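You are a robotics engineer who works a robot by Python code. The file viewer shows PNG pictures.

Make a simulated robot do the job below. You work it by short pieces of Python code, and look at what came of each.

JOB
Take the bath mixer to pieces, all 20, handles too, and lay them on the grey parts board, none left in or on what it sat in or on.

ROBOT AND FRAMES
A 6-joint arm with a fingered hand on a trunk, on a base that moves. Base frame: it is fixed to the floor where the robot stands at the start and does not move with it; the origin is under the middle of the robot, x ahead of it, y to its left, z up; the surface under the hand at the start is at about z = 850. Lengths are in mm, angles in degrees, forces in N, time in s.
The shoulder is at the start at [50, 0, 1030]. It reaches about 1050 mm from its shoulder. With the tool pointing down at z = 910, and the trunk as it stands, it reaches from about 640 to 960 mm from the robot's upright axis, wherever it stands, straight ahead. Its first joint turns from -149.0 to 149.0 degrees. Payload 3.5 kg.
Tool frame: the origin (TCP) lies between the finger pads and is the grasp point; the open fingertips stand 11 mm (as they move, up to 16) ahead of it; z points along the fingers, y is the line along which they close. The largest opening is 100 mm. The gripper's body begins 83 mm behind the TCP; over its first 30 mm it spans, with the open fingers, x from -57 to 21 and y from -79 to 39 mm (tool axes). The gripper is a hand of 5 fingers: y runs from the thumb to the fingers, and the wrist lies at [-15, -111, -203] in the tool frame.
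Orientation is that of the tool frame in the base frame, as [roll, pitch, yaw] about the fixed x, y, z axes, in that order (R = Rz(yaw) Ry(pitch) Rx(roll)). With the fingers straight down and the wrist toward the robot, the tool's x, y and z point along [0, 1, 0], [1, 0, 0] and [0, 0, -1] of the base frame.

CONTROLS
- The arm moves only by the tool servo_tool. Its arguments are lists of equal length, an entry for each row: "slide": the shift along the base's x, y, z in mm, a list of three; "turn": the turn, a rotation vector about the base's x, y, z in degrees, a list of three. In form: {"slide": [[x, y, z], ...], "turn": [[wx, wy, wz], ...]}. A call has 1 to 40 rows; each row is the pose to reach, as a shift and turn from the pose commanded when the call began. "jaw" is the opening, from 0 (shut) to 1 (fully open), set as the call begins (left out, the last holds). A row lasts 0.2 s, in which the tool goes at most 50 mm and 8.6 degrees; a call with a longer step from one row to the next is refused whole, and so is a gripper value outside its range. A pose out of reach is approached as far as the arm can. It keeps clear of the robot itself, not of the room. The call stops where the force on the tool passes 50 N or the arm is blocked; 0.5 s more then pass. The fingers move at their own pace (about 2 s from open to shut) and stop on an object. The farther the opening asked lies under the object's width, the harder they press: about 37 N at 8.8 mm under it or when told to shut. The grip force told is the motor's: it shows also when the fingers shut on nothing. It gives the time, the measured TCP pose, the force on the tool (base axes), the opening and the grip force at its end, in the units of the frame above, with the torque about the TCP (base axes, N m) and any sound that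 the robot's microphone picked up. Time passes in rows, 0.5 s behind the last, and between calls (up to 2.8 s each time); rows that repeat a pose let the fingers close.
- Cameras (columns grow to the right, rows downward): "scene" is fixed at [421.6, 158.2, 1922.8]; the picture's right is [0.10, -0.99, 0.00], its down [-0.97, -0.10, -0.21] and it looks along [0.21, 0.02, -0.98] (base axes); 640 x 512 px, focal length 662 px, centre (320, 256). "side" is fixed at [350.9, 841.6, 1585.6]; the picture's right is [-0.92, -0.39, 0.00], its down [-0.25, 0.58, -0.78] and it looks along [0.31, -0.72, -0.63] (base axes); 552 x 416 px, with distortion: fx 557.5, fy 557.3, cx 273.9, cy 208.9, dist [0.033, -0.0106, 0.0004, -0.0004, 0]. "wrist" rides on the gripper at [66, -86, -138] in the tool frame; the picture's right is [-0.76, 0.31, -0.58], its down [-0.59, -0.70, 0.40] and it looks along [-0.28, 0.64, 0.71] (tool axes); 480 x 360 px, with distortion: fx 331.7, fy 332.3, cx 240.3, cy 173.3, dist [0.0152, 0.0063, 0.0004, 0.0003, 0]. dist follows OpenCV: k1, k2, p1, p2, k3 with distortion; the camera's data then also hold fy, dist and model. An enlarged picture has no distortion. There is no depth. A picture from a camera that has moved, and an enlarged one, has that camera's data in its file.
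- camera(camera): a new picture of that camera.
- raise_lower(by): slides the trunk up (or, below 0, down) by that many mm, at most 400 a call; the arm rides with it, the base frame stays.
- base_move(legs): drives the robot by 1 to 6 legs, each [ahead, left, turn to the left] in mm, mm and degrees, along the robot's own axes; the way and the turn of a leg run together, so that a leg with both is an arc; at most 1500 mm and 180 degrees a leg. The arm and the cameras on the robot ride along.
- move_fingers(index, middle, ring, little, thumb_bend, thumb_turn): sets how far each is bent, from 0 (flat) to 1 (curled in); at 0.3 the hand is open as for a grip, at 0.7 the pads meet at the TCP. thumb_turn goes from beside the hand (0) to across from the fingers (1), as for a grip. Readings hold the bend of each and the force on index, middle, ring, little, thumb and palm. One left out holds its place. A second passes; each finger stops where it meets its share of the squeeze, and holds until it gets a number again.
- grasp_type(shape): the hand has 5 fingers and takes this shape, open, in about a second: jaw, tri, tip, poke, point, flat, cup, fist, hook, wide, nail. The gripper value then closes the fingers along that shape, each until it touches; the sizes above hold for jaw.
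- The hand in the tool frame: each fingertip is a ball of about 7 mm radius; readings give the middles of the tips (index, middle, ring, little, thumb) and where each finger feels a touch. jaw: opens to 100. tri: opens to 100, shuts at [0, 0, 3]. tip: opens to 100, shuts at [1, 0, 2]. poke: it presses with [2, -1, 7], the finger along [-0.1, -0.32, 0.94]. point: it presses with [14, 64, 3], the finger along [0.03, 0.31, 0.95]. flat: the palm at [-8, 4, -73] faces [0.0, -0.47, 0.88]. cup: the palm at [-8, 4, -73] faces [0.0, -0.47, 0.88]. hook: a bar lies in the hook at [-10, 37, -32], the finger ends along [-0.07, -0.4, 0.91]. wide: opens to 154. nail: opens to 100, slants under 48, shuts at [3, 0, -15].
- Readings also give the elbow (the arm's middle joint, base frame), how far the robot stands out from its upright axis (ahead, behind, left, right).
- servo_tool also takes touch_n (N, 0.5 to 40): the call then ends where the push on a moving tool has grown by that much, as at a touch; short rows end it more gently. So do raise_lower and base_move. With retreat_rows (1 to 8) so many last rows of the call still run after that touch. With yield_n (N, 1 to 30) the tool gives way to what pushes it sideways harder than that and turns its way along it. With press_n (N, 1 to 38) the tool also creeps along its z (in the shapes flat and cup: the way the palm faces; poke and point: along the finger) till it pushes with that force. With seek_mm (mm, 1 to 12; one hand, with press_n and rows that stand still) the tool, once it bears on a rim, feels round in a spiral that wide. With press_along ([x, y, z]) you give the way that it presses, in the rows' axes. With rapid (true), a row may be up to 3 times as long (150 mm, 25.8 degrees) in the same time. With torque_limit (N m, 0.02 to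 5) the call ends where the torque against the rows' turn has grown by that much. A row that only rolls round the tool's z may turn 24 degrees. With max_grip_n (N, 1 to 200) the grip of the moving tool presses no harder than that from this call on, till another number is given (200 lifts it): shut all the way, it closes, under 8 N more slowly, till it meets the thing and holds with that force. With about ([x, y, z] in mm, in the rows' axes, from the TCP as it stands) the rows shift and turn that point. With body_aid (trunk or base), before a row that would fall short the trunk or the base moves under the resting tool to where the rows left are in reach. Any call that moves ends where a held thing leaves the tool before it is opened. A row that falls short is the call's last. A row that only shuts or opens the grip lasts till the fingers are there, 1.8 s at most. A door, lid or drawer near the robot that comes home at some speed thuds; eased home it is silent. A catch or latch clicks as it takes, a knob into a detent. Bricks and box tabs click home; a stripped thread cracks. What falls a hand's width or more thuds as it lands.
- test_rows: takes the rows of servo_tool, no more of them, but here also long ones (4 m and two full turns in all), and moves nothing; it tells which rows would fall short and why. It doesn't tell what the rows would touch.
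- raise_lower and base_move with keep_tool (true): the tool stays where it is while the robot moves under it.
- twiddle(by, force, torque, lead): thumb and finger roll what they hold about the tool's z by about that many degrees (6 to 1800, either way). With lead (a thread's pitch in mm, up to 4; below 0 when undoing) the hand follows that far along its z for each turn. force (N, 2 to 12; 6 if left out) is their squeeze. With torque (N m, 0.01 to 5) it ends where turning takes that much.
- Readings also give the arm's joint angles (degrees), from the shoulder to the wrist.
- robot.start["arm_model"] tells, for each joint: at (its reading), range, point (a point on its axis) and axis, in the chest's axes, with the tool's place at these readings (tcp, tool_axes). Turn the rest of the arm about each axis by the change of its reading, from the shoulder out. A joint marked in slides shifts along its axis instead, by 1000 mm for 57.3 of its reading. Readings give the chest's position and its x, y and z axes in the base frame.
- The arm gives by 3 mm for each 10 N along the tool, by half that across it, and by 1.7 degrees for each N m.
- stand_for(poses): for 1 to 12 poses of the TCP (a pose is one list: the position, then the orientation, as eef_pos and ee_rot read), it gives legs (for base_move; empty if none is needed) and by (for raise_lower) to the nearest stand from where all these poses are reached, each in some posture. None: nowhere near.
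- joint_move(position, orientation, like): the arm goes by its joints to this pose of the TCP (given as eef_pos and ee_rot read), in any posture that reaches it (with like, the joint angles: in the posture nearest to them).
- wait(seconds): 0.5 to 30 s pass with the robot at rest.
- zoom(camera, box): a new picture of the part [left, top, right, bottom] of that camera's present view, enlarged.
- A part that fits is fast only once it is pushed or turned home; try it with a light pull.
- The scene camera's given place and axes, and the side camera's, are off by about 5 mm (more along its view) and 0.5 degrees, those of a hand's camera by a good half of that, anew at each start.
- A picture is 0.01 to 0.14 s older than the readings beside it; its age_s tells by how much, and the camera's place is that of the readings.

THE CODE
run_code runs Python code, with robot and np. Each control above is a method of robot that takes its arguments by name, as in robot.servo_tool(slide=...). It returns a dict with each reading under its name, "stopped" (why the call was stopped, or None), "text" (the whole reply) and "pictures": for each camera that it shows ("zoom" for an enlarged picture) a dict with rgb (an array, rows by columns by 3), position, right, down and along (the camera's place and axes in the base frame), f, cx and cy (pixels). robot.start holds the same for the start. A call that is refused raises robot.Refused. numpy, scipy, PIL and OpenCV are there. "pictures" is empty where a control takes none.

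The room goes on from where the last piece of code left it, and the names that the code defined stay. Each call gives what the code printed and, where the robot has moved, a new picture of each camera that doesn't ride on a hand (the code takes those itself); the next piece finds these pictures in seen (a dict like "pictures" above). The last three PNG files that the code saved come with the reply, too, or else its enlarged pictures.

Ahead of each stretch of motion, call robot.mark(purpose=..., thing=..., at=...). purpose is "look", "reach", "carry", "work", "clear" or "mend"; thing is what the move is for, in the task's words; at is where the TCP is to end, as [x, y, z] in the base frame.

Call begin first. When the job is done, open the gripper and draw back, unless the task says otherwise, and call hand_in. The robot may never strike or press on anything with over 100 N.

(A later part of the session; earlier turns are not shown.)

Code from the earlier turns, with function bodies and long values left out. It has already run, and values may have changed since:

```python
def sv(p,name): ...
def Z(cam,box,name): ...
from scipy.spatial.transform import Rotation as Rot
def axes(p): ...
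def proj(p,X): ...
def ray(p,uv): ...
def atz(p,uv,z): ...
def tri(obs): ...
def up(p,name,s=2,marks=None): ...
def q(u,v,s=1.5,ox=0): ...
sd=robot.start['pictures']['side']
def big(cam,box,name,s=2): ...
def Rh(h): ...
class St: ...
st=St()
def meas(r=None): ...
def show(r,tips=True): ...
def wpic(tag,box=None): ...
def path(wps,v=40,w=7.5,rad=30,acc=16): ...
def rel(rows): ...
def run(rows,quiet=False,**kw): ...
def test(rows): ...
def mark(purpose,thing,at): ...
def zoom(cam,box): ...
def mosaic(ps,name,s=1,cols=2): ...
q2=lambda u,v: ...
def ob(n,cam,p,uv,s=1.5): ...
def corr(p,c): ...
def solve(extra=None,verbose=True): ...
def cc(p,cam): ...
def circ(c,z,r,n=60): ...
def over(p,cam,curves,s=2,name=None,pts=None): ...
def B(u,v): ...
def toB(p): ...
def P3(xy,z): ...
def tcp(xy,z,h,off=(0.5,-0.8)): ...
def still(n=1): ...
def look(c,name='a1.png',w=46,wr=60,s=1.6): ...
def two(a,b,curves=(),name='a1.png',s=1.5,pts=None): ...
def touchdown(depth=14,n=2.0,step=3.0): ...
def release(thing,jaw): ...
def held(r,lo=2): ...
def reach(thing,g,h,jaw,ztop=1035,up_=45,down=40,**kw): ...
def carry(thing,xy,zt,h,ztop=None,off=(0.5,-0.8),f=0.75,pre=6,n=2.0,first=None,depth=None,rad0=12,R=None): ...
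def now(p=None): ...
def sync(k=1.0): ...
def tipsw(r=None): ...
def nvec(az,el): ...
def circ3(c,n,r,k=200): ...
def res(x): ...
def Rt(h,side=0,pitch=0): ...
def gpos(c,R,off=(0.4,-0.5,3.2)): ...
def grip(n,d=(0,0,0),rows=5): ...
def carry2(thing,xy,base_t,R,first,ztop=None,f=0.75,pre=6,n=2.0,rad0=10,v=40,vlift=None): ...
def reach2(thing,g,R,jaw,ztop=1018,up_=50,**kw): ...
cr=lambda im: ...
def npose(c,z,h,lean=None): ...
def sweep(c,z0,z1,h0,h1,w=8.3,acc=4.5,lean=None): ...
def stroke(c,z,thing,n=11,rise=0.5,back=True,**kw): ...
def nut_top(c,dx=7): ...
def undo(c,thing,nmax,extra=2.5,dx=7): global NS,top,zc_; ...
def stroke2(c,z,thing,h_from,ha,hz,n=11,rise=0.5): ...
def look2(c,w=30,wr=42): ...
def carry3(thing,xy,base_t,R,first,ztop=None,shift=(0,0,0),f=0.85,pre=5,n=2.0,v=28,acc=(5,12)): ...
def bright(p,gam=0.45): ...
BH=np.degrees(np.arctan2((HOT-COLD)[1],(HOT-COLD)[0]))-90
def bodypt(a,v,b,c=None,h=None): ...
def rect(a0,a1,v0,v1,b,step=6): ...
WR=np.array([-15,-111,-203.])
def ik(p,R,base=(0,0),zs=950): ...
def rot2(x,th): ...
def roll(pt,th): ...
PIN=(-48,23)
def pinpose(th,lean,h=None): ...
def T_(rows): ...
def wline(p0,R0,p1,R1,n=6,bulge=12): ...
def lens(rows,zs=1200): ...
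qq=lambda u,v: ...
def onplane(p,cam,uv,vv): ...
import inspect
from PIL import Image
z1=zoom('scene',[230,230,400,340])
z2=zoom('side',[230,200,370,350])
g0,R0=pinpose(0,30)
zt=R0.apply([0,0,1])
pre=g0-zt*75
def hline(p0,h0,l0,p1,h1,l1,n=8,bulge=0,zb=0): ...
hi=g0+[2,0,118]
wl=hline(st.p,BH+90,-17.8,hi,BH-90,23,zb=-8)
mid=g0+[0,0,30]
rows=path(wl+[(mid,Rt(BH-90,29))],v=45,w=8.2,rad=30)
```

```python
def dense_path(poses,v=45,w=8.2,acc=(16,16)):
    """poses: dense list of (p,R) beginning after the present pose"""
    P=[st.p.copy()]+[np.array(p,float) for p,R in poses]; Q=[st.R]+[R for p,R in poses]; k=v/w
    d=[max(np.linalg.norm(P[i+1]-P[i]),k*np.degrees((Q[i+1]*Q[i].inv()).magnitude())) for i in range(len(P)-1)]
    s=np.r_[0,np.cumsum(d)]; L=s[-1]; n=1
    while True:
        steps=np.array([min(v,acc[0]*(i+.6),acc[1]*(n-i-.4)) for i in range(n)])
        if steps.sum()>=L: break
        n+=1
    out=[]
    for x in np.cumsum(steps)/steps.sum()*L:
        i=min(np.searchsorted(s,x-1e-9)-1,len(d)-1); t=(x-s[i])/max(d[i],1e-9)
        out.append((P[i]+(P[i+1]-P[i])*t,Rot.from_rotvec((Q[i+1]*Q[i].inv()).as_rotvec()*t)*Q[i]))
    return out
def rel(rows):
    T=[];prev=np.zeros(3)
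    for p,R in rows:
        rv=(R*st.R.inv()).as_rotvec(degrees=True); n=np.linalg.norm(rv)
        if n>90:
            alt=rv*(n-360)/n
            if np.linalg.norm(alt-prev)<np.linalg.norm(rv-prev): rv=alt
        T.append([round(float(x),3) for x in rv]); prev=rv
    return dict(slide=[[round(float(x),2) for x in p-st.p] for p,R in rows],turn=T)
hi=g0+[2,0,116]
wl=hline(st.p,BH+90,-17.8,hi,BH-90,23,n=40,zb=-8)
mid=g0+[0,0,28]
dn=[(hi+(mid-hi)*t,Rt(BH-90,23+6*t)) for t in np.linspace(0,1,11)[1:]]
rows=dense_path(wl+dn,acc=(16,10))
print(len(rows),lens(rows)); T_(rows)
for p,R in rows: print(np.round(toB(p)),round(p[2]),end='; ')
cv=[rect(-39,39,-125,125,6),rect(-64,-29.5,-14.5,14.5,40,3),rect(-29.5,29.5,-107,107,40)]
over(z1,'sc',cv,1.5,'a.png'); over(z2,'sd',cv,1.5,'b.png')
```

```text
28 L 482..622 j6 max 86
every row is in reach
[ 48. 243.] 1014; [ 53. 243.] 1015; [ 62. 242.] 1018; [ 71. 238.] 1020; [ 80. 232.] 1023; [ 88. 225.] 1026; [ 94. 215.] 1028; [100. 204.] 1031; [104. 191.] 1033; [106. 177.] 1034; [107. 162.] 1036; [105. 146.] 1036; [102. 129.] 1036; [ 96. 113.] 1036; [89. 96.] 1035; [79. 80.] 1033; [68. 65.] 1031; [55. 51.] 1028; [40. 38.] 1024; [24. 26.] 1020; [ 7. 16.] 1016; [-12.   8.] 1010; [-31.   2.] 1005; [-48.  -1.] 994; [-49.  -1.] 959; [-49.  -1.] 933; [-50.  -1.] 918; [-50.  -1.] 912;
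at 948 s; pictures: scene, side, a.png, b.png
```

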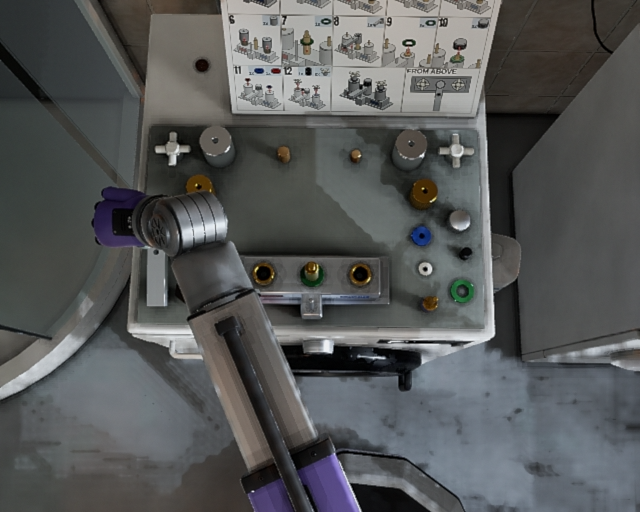

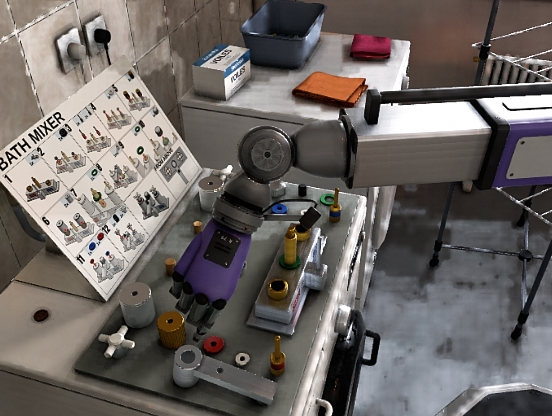

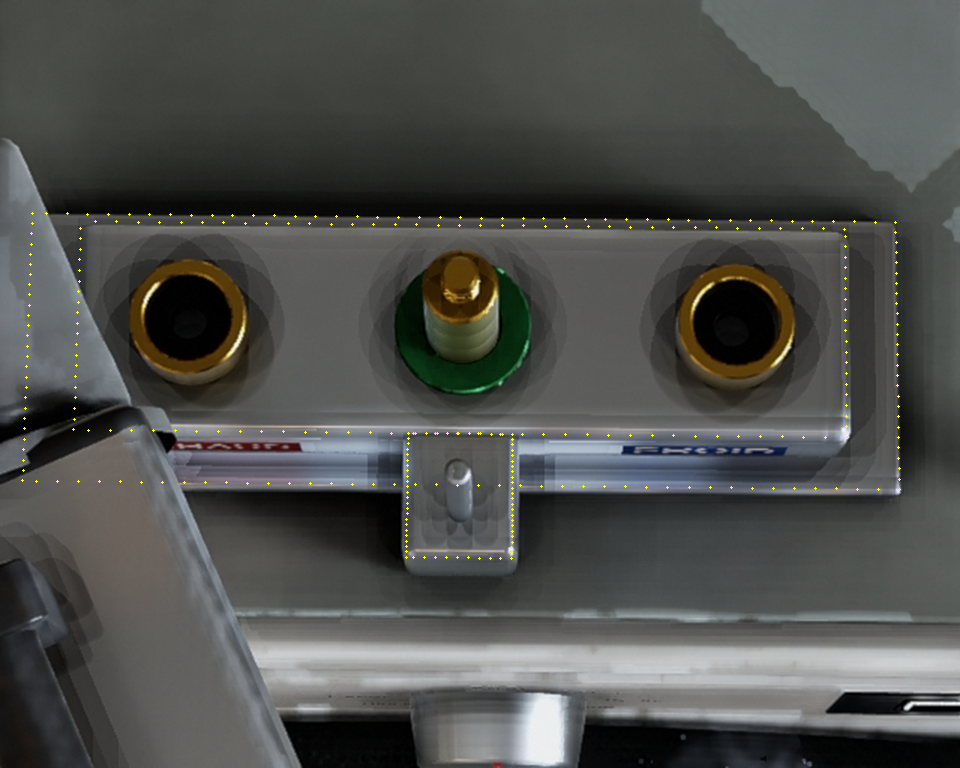

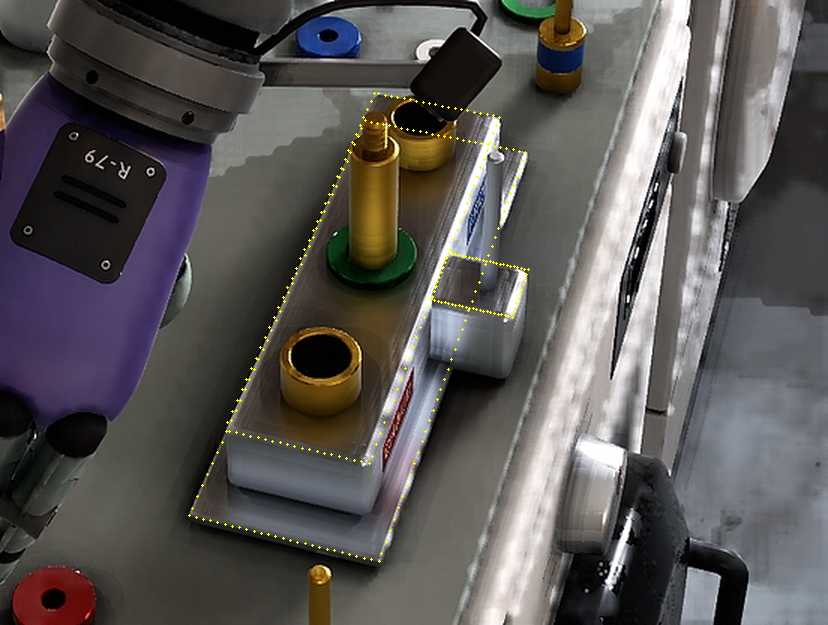

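```python
mark('reach','mixer body',g0)
r=run(rows,jaw=0.45)
print(now()[0],st.p)
a,b=look(bodypt(-48,0,35),w=50,wr=70); two(a,b,cv,'a.png')
```

```text
t 954.5 pos [559.5, 181.6, 913.5] rot [179.6, -28.9, 5.6] F [0.8, 0.4, -1.1] M [0.02, -0.01, -0.02] open 34.8 grip 0.1 stop None
   ff [0.1, 0.1, 0.0, 0.1, 0.0, 0.0] tips [[-0.7, 28.3, 4.2], [-9.0, -12.4, -32.5], [-24.4, -15.4, -41.5], [-32.9, -15.9, -48.9], [-0.4, -31.0, 3.0]]
   | joints allow a turn about the tool's z of: [50.0, 0.0]
[558.   180.4  912.42] [558.8  179.89 911.95]
at 958 s; pictures: scene, side, a.png
```

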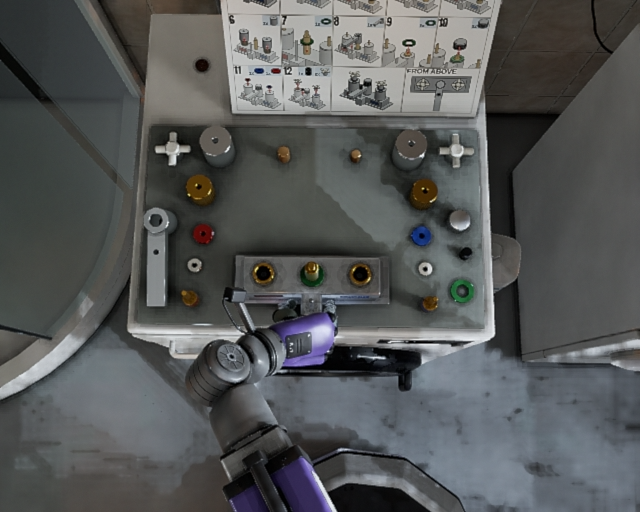

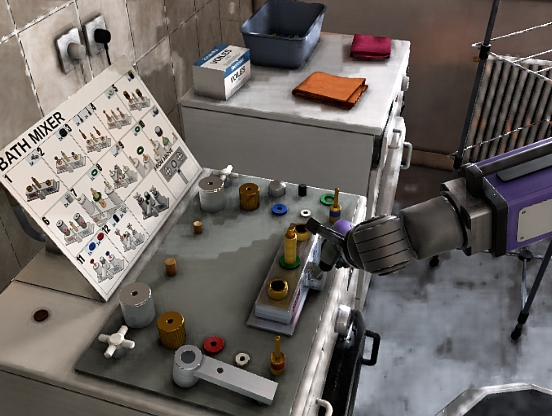

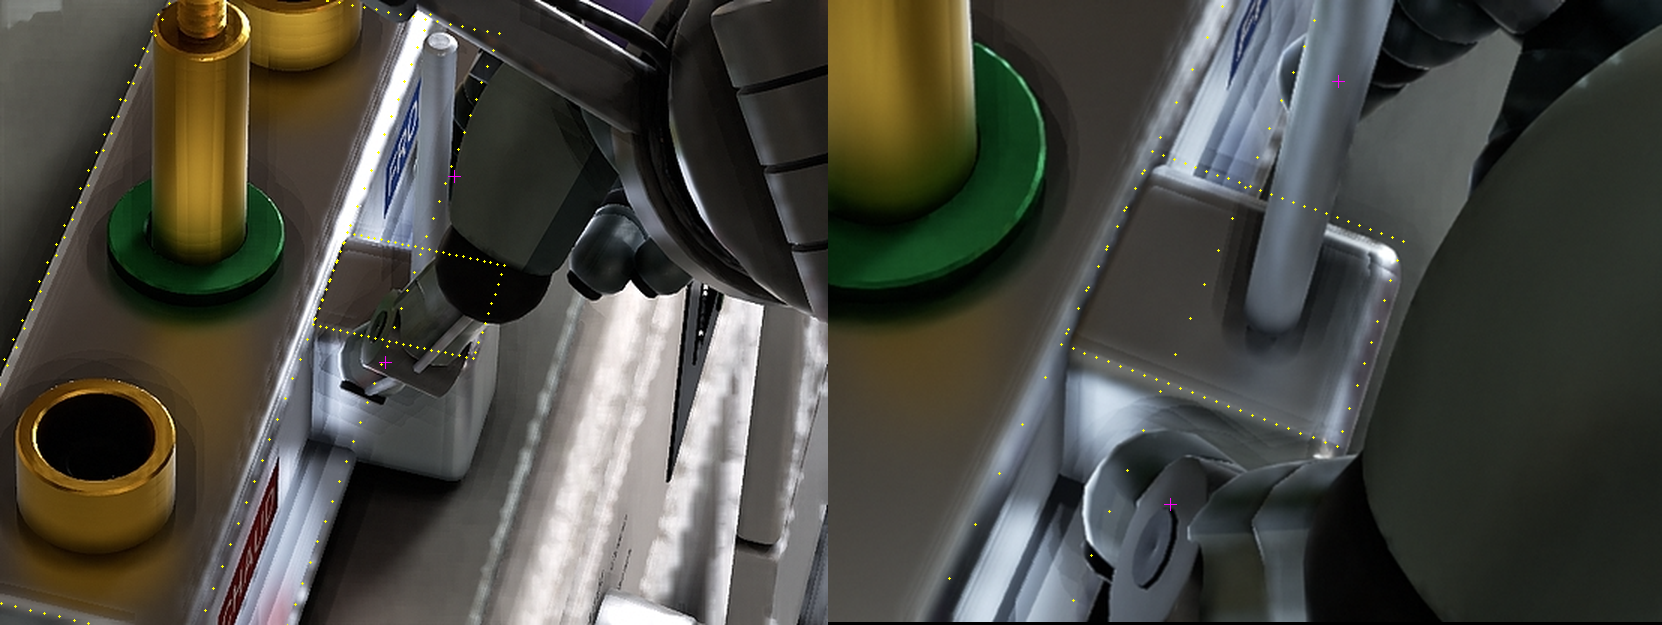

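```python
r=run(path([(g0,R0)],v=14,acc=8),quiet=True); show(r)
if not r['stopped'] and np.linalg.norm(r['contact_force'])<5:
    r=grip(34)
    a,b=look(bodypt(-48,0,25),w=50,wr=70); two(a,b,cv,'a.png')
```

```text
t 961.3 pos [557.6, 179.5, 885.0] rot [179.9, -29.7, 5.4] F [-0.5, 0.2, 0.1] M [-0.01, -0.02, -0.01] open 34.8 grip 0.0 stop None
   ff [0.0, 0.1, 0.0, 0.0, 0.0, 0.0] tips [[-0.7, 28.3, 4.2], [-9.0, -12.4, -32.5], [-24.4, -15.4, -41.5], [-32.9, -15.9, -48.9], [-0.4, -31.0, 3.0]]
   | joints allow a turn about the tool's z of: [50.0, -10.0]
t 963.7 pos [558.4, 181.2, 883.8] rot [179.8, -29.6, 5.5] F [-0.1, 1.9, 0.5] M [0.02, -0.02, -0.04] open 20.8 grip 34.6 stop None
   ff [30.4, 0.1, 0.0, 0.0, 31.6, 0.1] tips [[0.8, 20.3, 4.2], [-8.6, -15.2, -41.2], [-23.7, -19.7, -49.9], [-31.7, -17.9, -59.1], [-0.4, -20.3, 1.9]]
   | mean force: [-0.07, -0.42, 0.23]
   | touch: [[0.4, 16.3, 3.5], -, -, -, [-0.9, -15.3, 2.2]]
   | joints allow a turn about the tool's z of: [50.0, -10.0]
at 964 s; pictures: scene, side, a.png
```

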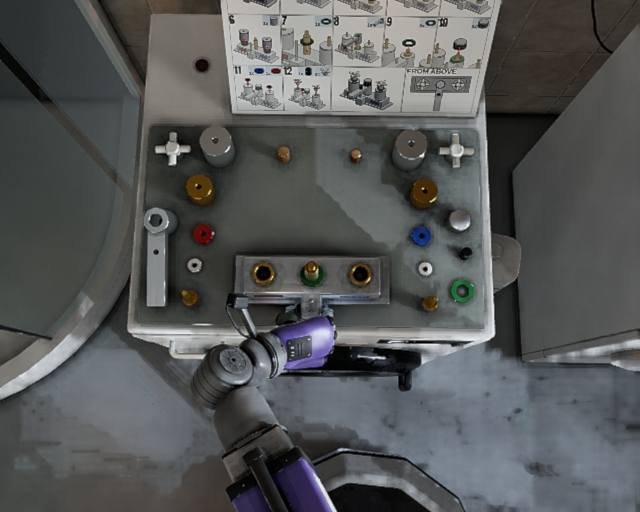

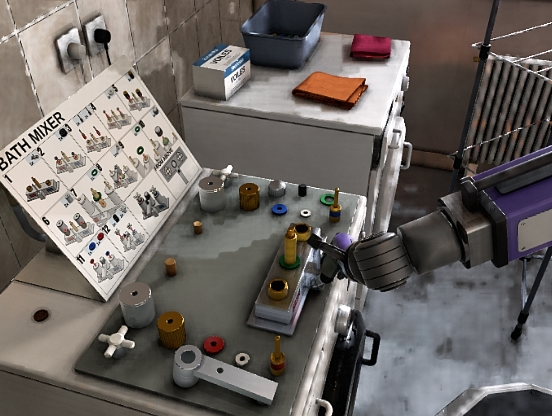

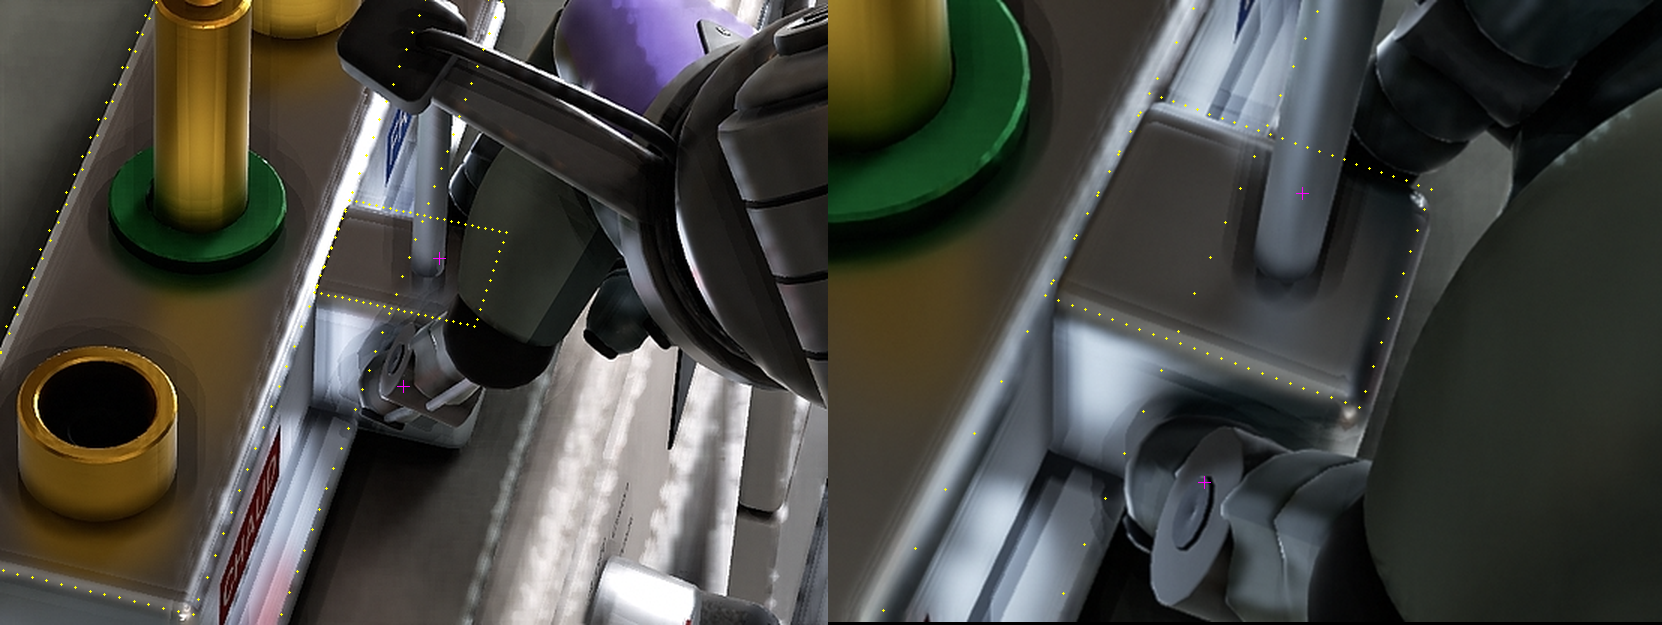

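```python
THS=[0,30,60,90,106,120,135,150,160]; LNS=[30,32,35,38,42,28,13,-2,-12]
def arc(t0,t1,dz=0,n=40):
    out=[]
    for t in np.linspace(t0,t1,n+1)[1:]:
        p,R=pinpose(t,np.interp(t,THS,LNS)); out.append((p+[0,0,dz],R))
    return out
def bcurves(th,du=0,db=0):
    def T(a,v,b):
        a_,b_=roll((a,b),th); return bodypt(a_+du,v,b_+db)
    pts=[]
    def rc(a0,a1,v0,v1,b,step=6):
        for a in (a0,a1):
            for v in np.arange(v0,v1+.1,step): pts.append(T(a,v,b))
        for v in (v0,v1):
            for a in np.arange(a0,a1+.1,step/2): pts.append(T(a,v,b))
    rc(-39,39,-125,125,0); rc(-29.5,29.5,-107,107,40); rc(-64,-29.5,-14.5,14.5,40,3)
    for v0,r_,b in [(75,15.5,59),(-75,15.5,59),(0,9,104.5),(0,5,120)]:
        for t in np.linspace(0,2*np.pi,24): pts.append(T(r_*np.cos(t),v0+r_*np.sin(t),b))
    return [np.array(pts)]
def view(th,name='a.png',du=0,db=0,ov=True):
    a=zoom('side',[170,180,370,360]); b=zoom('scene',[215,140,405,330])
    c=bcurves(th,du,db) if ov else []
    i1=over(a,'sd',c,1.6); i2=over(b,'sc',c,1.4)
    M=Image.new('RGB',(i1.width+i2.width,max(i1.height,i2.height))); M.paste(i1,(0,0)); M.paste(i2,(i1.width,0)); M.save(name); return a,b
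mark('work','mixer body',pinpose(150,-2)[0])
rows=dense_path(arc(0,30),v=9,acc=(4,5)); print(len(rows))
r=run(rows)
_=view(30)
```

```text
7
t 965.5 pos [578.8, 183.9, 921.7] rot [-179.6, -31.0, 5.2] F [-8.2, 0.6, -9.1] M [0.09, 0.21, -0.12] open 20.4 grip 33.6 stop None
   ff [28.1, 0.1, 0.0, 0.1, 30.8, 0.0] tips [[0.5, 22.1, 4.3], [-8.0, -15.7, -49.0], [-22.6, -19.9, -54.4], [-32.3, -16.2, -62.1], [-2.6, -19.9, 1.7]]
   | touch: [[0.1, 17.1, 4.2], -, -, -, [-2.6, -15.5, 2.1]]
   | joints allow a turn about the tool's z of: [50.0, -10.0]
at 965 s; pictures: scene, side, a.png
```

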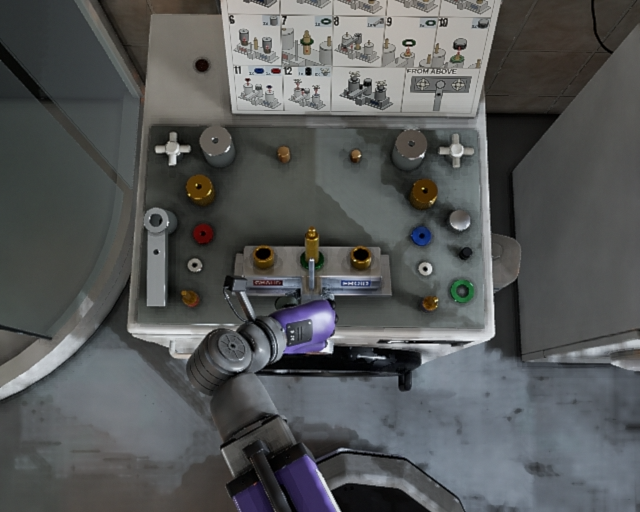

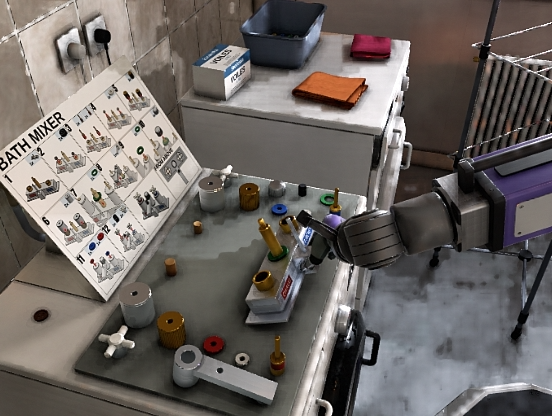

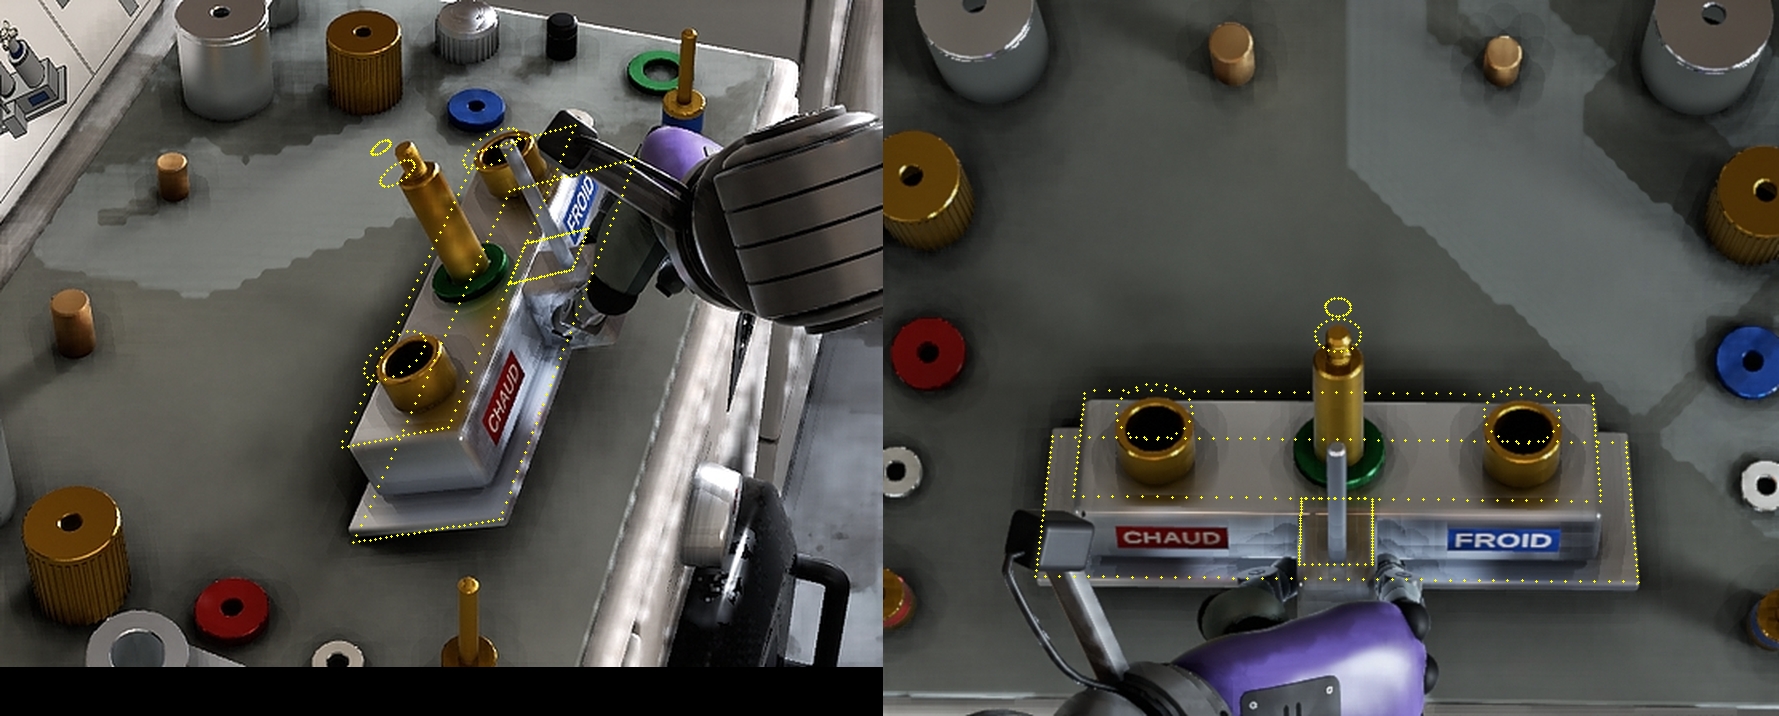

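```python
from scipy.optimize import least_squares
def bT(x):
    th,u0,b0,v0,yw=x[:5]
    Rb=Rot.from_euler('z',BH+yw,degrees=True)*Rot.from_euler('y',th,degrees=True)
    return Rb,bodypt(u0,v0,b0)
def bfit(obs,th0):
    o=roll((0,0),th0); x0=[th0,o[0],o[1],0,0]
    def res(x):
        Rb,t=bT(x); return np.concatenate([(np.ravel(proj(P,Rb.apply(q)+t))-np.array(px))/P['f']*1000 for P,q,px in obs])
    s=least_squares(res,x0); return s.x,np.round(s.fun,1)
def pin_in_body(x):
    Rb,t=bT(x); tp=np.array(st.last['fingertips']); p,R=now()
    return [np.round(Rb.inv().apply(p+R.apply(tp[i])-t),1) for i in (0,4)]
def obs_from(a,b,sa,sb):
    A,Bc=cc(a,'sd'),cc(b,'sc'); w1=int(a['rgb'].shape[1]*1.6)
    return [(A,q,((u+.5)/1.6-.5,(v+.5)/1.6-.5)) for q,(u,v) in sa]+[(Bc,q,((u-w1+.5)/1.4-.5,(v+.5)/1.4-.5)) for q,(u,v) in sb]
a,b=_
ob=obs_from(a,b,[((0,0,120),(405,148)),((0,75,59),(407,359)),((-50,0,112),(507,147))],[((0,0,120),(1338,334)),((0,75,59),(1154,424)),((0,-75,59),(1522,428)),((-50,0,112),(1337,452))])
x,e=bfit(ob,25); print(x,e,roll((0,0),x[0])); print(pin_in_body(x))
r=st.last; print(now()[0],st.p)
aa,bb=look(bodypt(-25,0,60),w=50,wr=70); two(aa,bb,bcurves(x[0]),'a.png')
```

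```text
[23.49  5.83 15.28 -0.16  0.07] [-0.2  0.  -0.4  0.2  0.6 -0.2  0.   0.   0.2  0.3  0.1 -0.  -0.2 -0.4] [ 3.12 15.07]
[array([-47.8, -20.5,  28.1]), array([-51.5,  21.5,  27.5])]
[579.06 183.35 922.16] [581.58 182.23 923.75]
at 965 s; pictures: a.png
```

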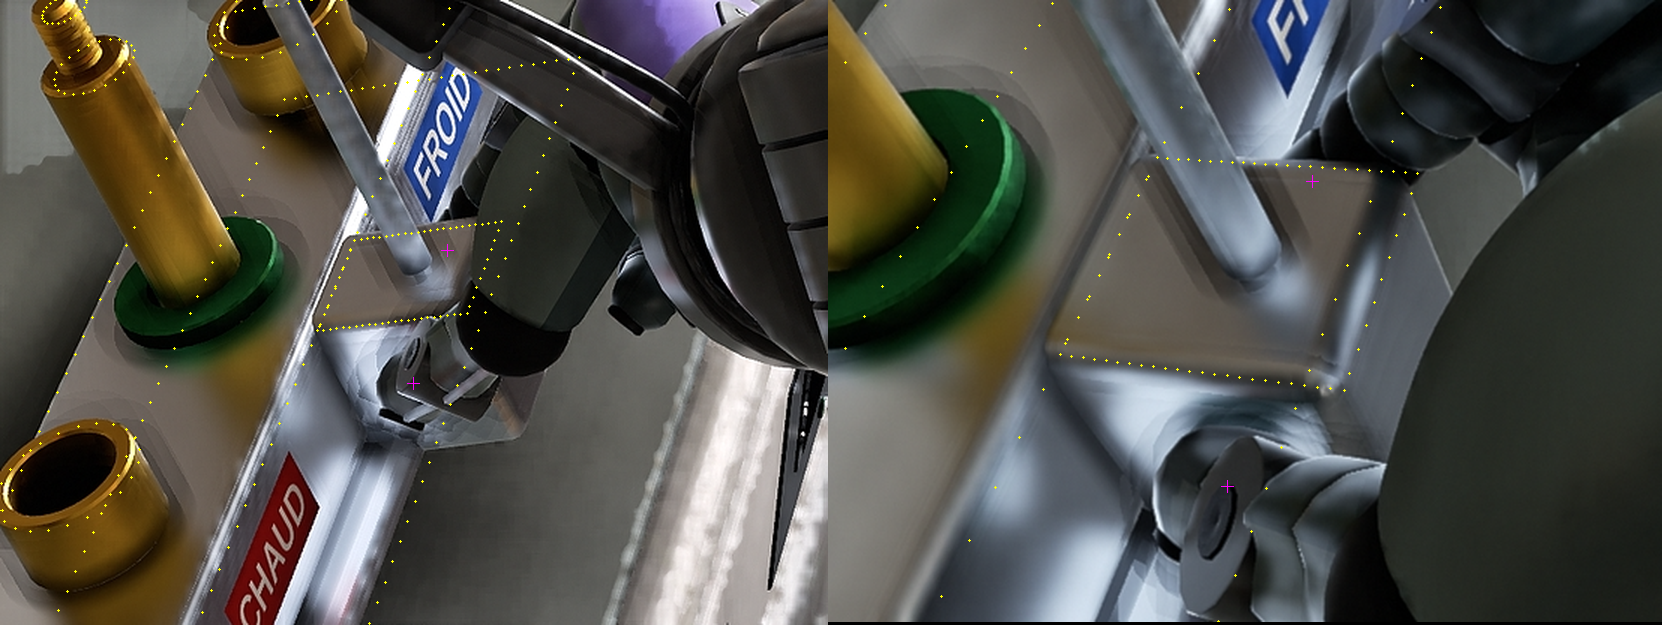

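```python
r=robot.wait(seconds=0.8); st.last=r; show(r)
c=bodypt(30,125,10); u,v=proj(cc(sd,'sd'),c)
a=zoom('side',[u-36,v-27,u+36,v+27])
def bc2(x):
    Rb,t=bT(x); pts=[]
    for a0,a1,v0,v1,b_ in [(-39,39,-125,125,0),(-39,39,-125,125,6),(-29.5,29.5,-107,107,40),(-64,-29.5,-14.5,14.5,40),(-64,-29.5,-14.5,14.5,6)]:
        pts+=[(a_,v_,b_) for a_ in (a0,a1) for v_ in np.arange(v0,v1+.1,5)]+[(a_,v_,b_) for v_ in (v0,v1) for a_ in np.arange(a0,a1+.1,3)]
    for v0,r_,b_ in [(75,15.5,59),(-75,15.5,59),(0,9,104.5),(0,5,120)]: pts+=[(r_*np.cos(t_),v0+r_*np.sin(t_),b_) for t_ in np.linspace(0,2*np.pi,24)]
    return [Rb.apply(np.array(pts))+t]
over(a,'sd',bc2(x),2,'a.png',pts=np.array([bodypt(39,125,0)]))
im=over(z2,'sd',bc2([0,0,0,0,0]),4,pts=np.array([bodypt(39,125,0)])); im.crop((300,1000,1400,1600)).save('b.png')
```

```text
t 966.2 pos [580.0, 184.0, 922.9] rot [-179.8, -31.0, 5.4] F [-7.6, 0.6, -10.3] M [0.11, 0.23, -0.07] open 20.5 grip 34.0 stop None
   ff [28.9, 0.0, 0.0, 0.1, 29.8, 0.0] tips [[0.5, 22.1, 4.3], [-8.0, -15.7, -49.0], [-22.6, -19.9, -54.4], [-32.3, -16.2, -62.1], [-3.0, -19.2, 1.9]]
   | mean force: [-8.2, 1.26, -9.84]
   | touch: [[1.2, 17.0, 4.0], -, -, -, [-2.0, -14.7, 2.7]]
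at 966 s; pictures: scene, side, a.png, b.png
```

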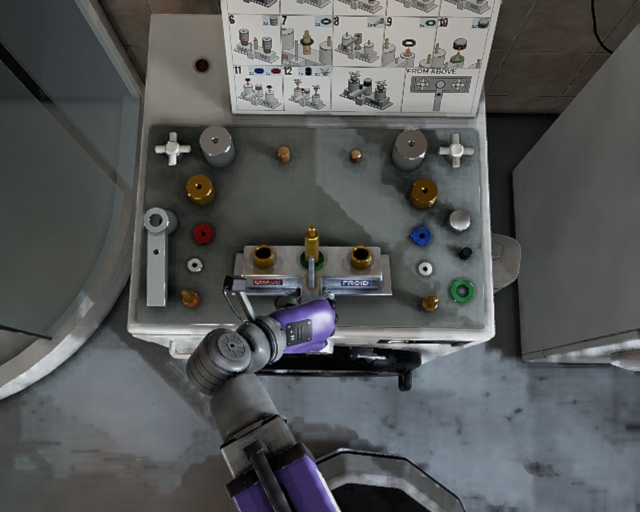

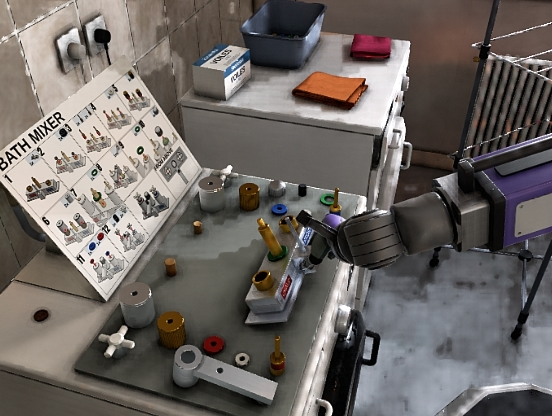

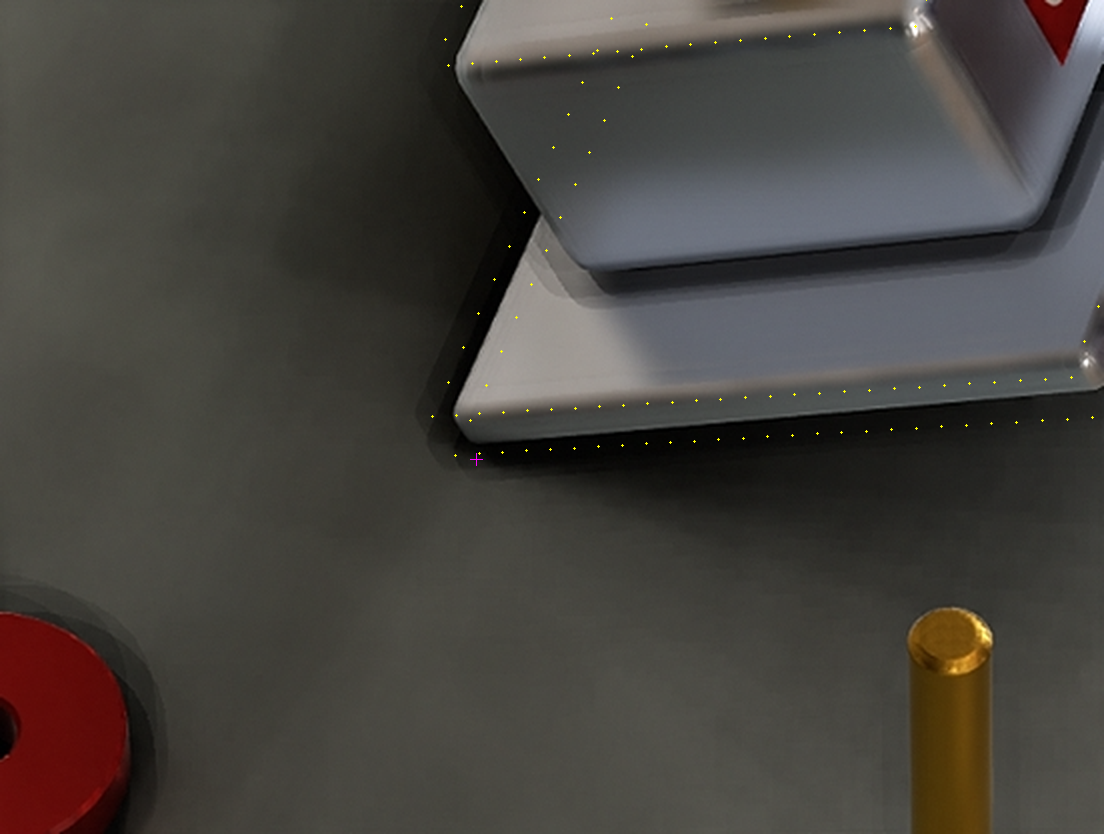

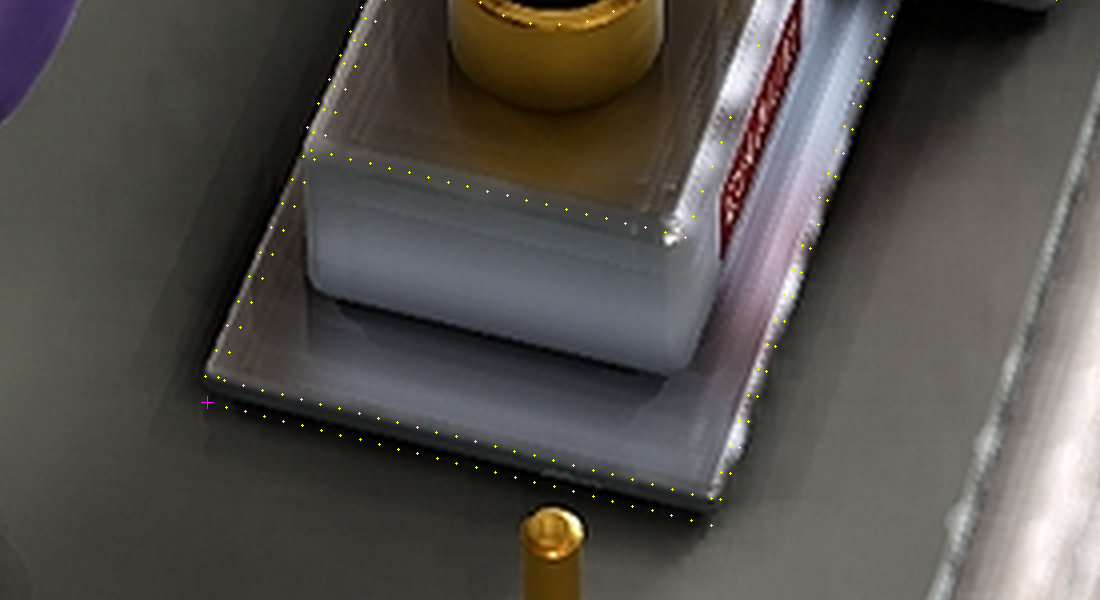

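```python
THS=[0,30,52,80,107]; LNS=[30,32,12,9,-16]
rows=dense_path(arc(30,92),v=10,w=6,acc=(4,4)); print(len(rows),lens(rows)); 
tt=robot.test_rows(**rel(rows))['text']; print(tt.split('\n')[0])
if tt.startswith('every row'):
    mark('work','mixer body',pinpose(107,-16)[0])
    r=run(rows)
    ab=view(92)
```

```text
13 L 497..671 j6 max 99
every row is in reach
t 969.4 pos [673.6, 192.4, 949.1] rot [179.6, 2.4, 6.3] F [5.7, 2.2, 0.3] M [0.05, 0.23, 0.19] open 21.7 grip 33.8 stop None
   ff [30.1, 0.0, 0.1, 0.0, 31.8, 0.0] tips [[0.1, 19.8, 3.2], [-8.0, -15.7, -49.0], [-22.6, -19.9, -54.4], [-32.3, -16.2, -62.1], [3.3, -20.4, 2.0]]
   | touch: [[0.5, 17.3, 3.9], -, -, -, [2.8, -14.2, 2.2]]
   | joints allow a turn about the tool's z of: [30.0, -230.0]
at 969 s; pictures: scene, side, a.png
```

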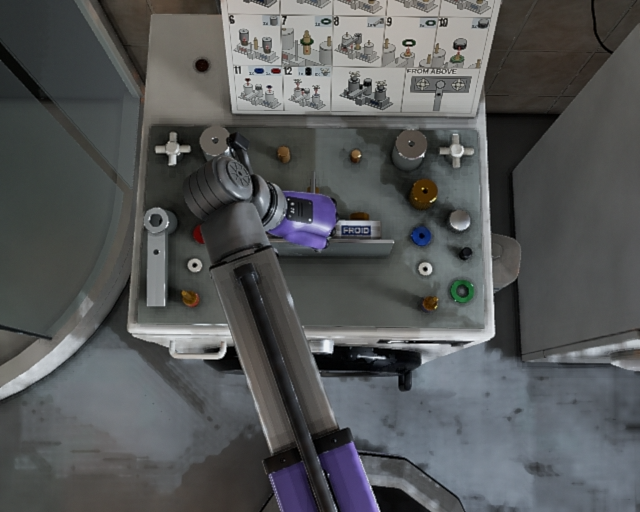

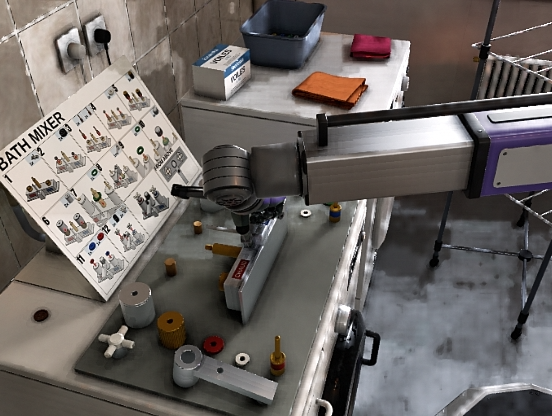

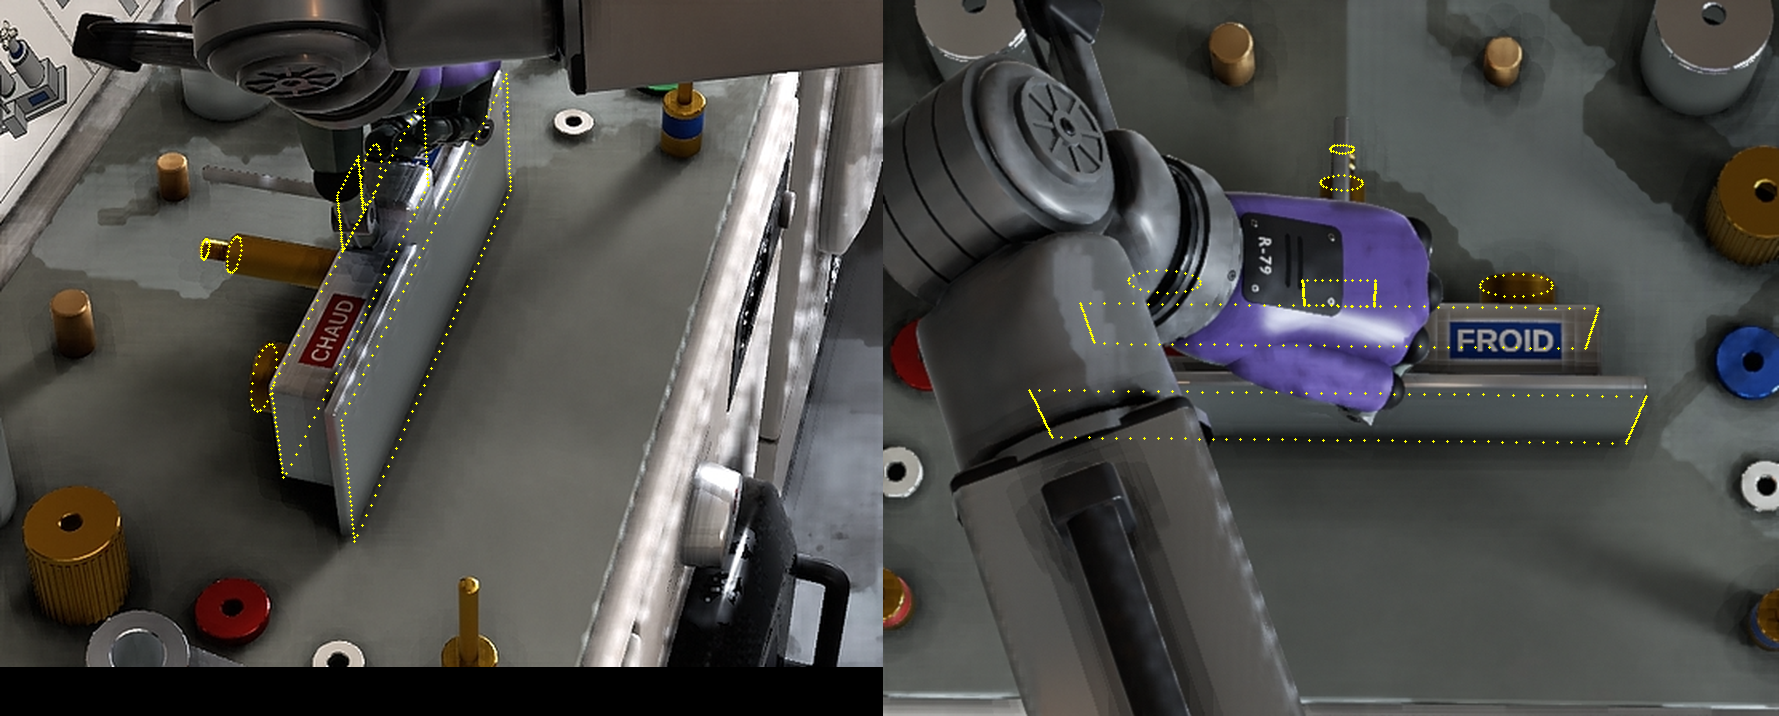

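```python
rows=dense_path(arc(92,106),v=5,w=3.5,acc=(3,1.5)); print(len(rows))
r=run(rows)
ab=view(106,ov=False)
w=wpic('full'); over(w,'w',bcurves(106),2,'b.png')
```

```text
7
t 971.0 pos [695.0, 195.6, 941.9] rot [179.7, 15.2, 5.8] F [3.7, 1.6, 1.9] M [0.06, 0.13, 0.13] open 21.7 grip 34.1 stop None
   ff [30.2, 0.0, 0.1, 0.1, 31.3, 0.1] tips [[0.1, 19.8, 3.2], [-8.0, -15.7, -49.0], [-22.6, -19.9, -54.4], [-32.3, -16.2, -62.1], [2.0, -20.0, 2.4]]
   | touch: [[0.0, 17.3, 4.5], -, -, -, [2.6, -15.3, 1.7]]
   | joints allow a turn about the tool's z of: [10.0, -160.0]
at 971 s; pictures: scene, side, a.png, b.png
```

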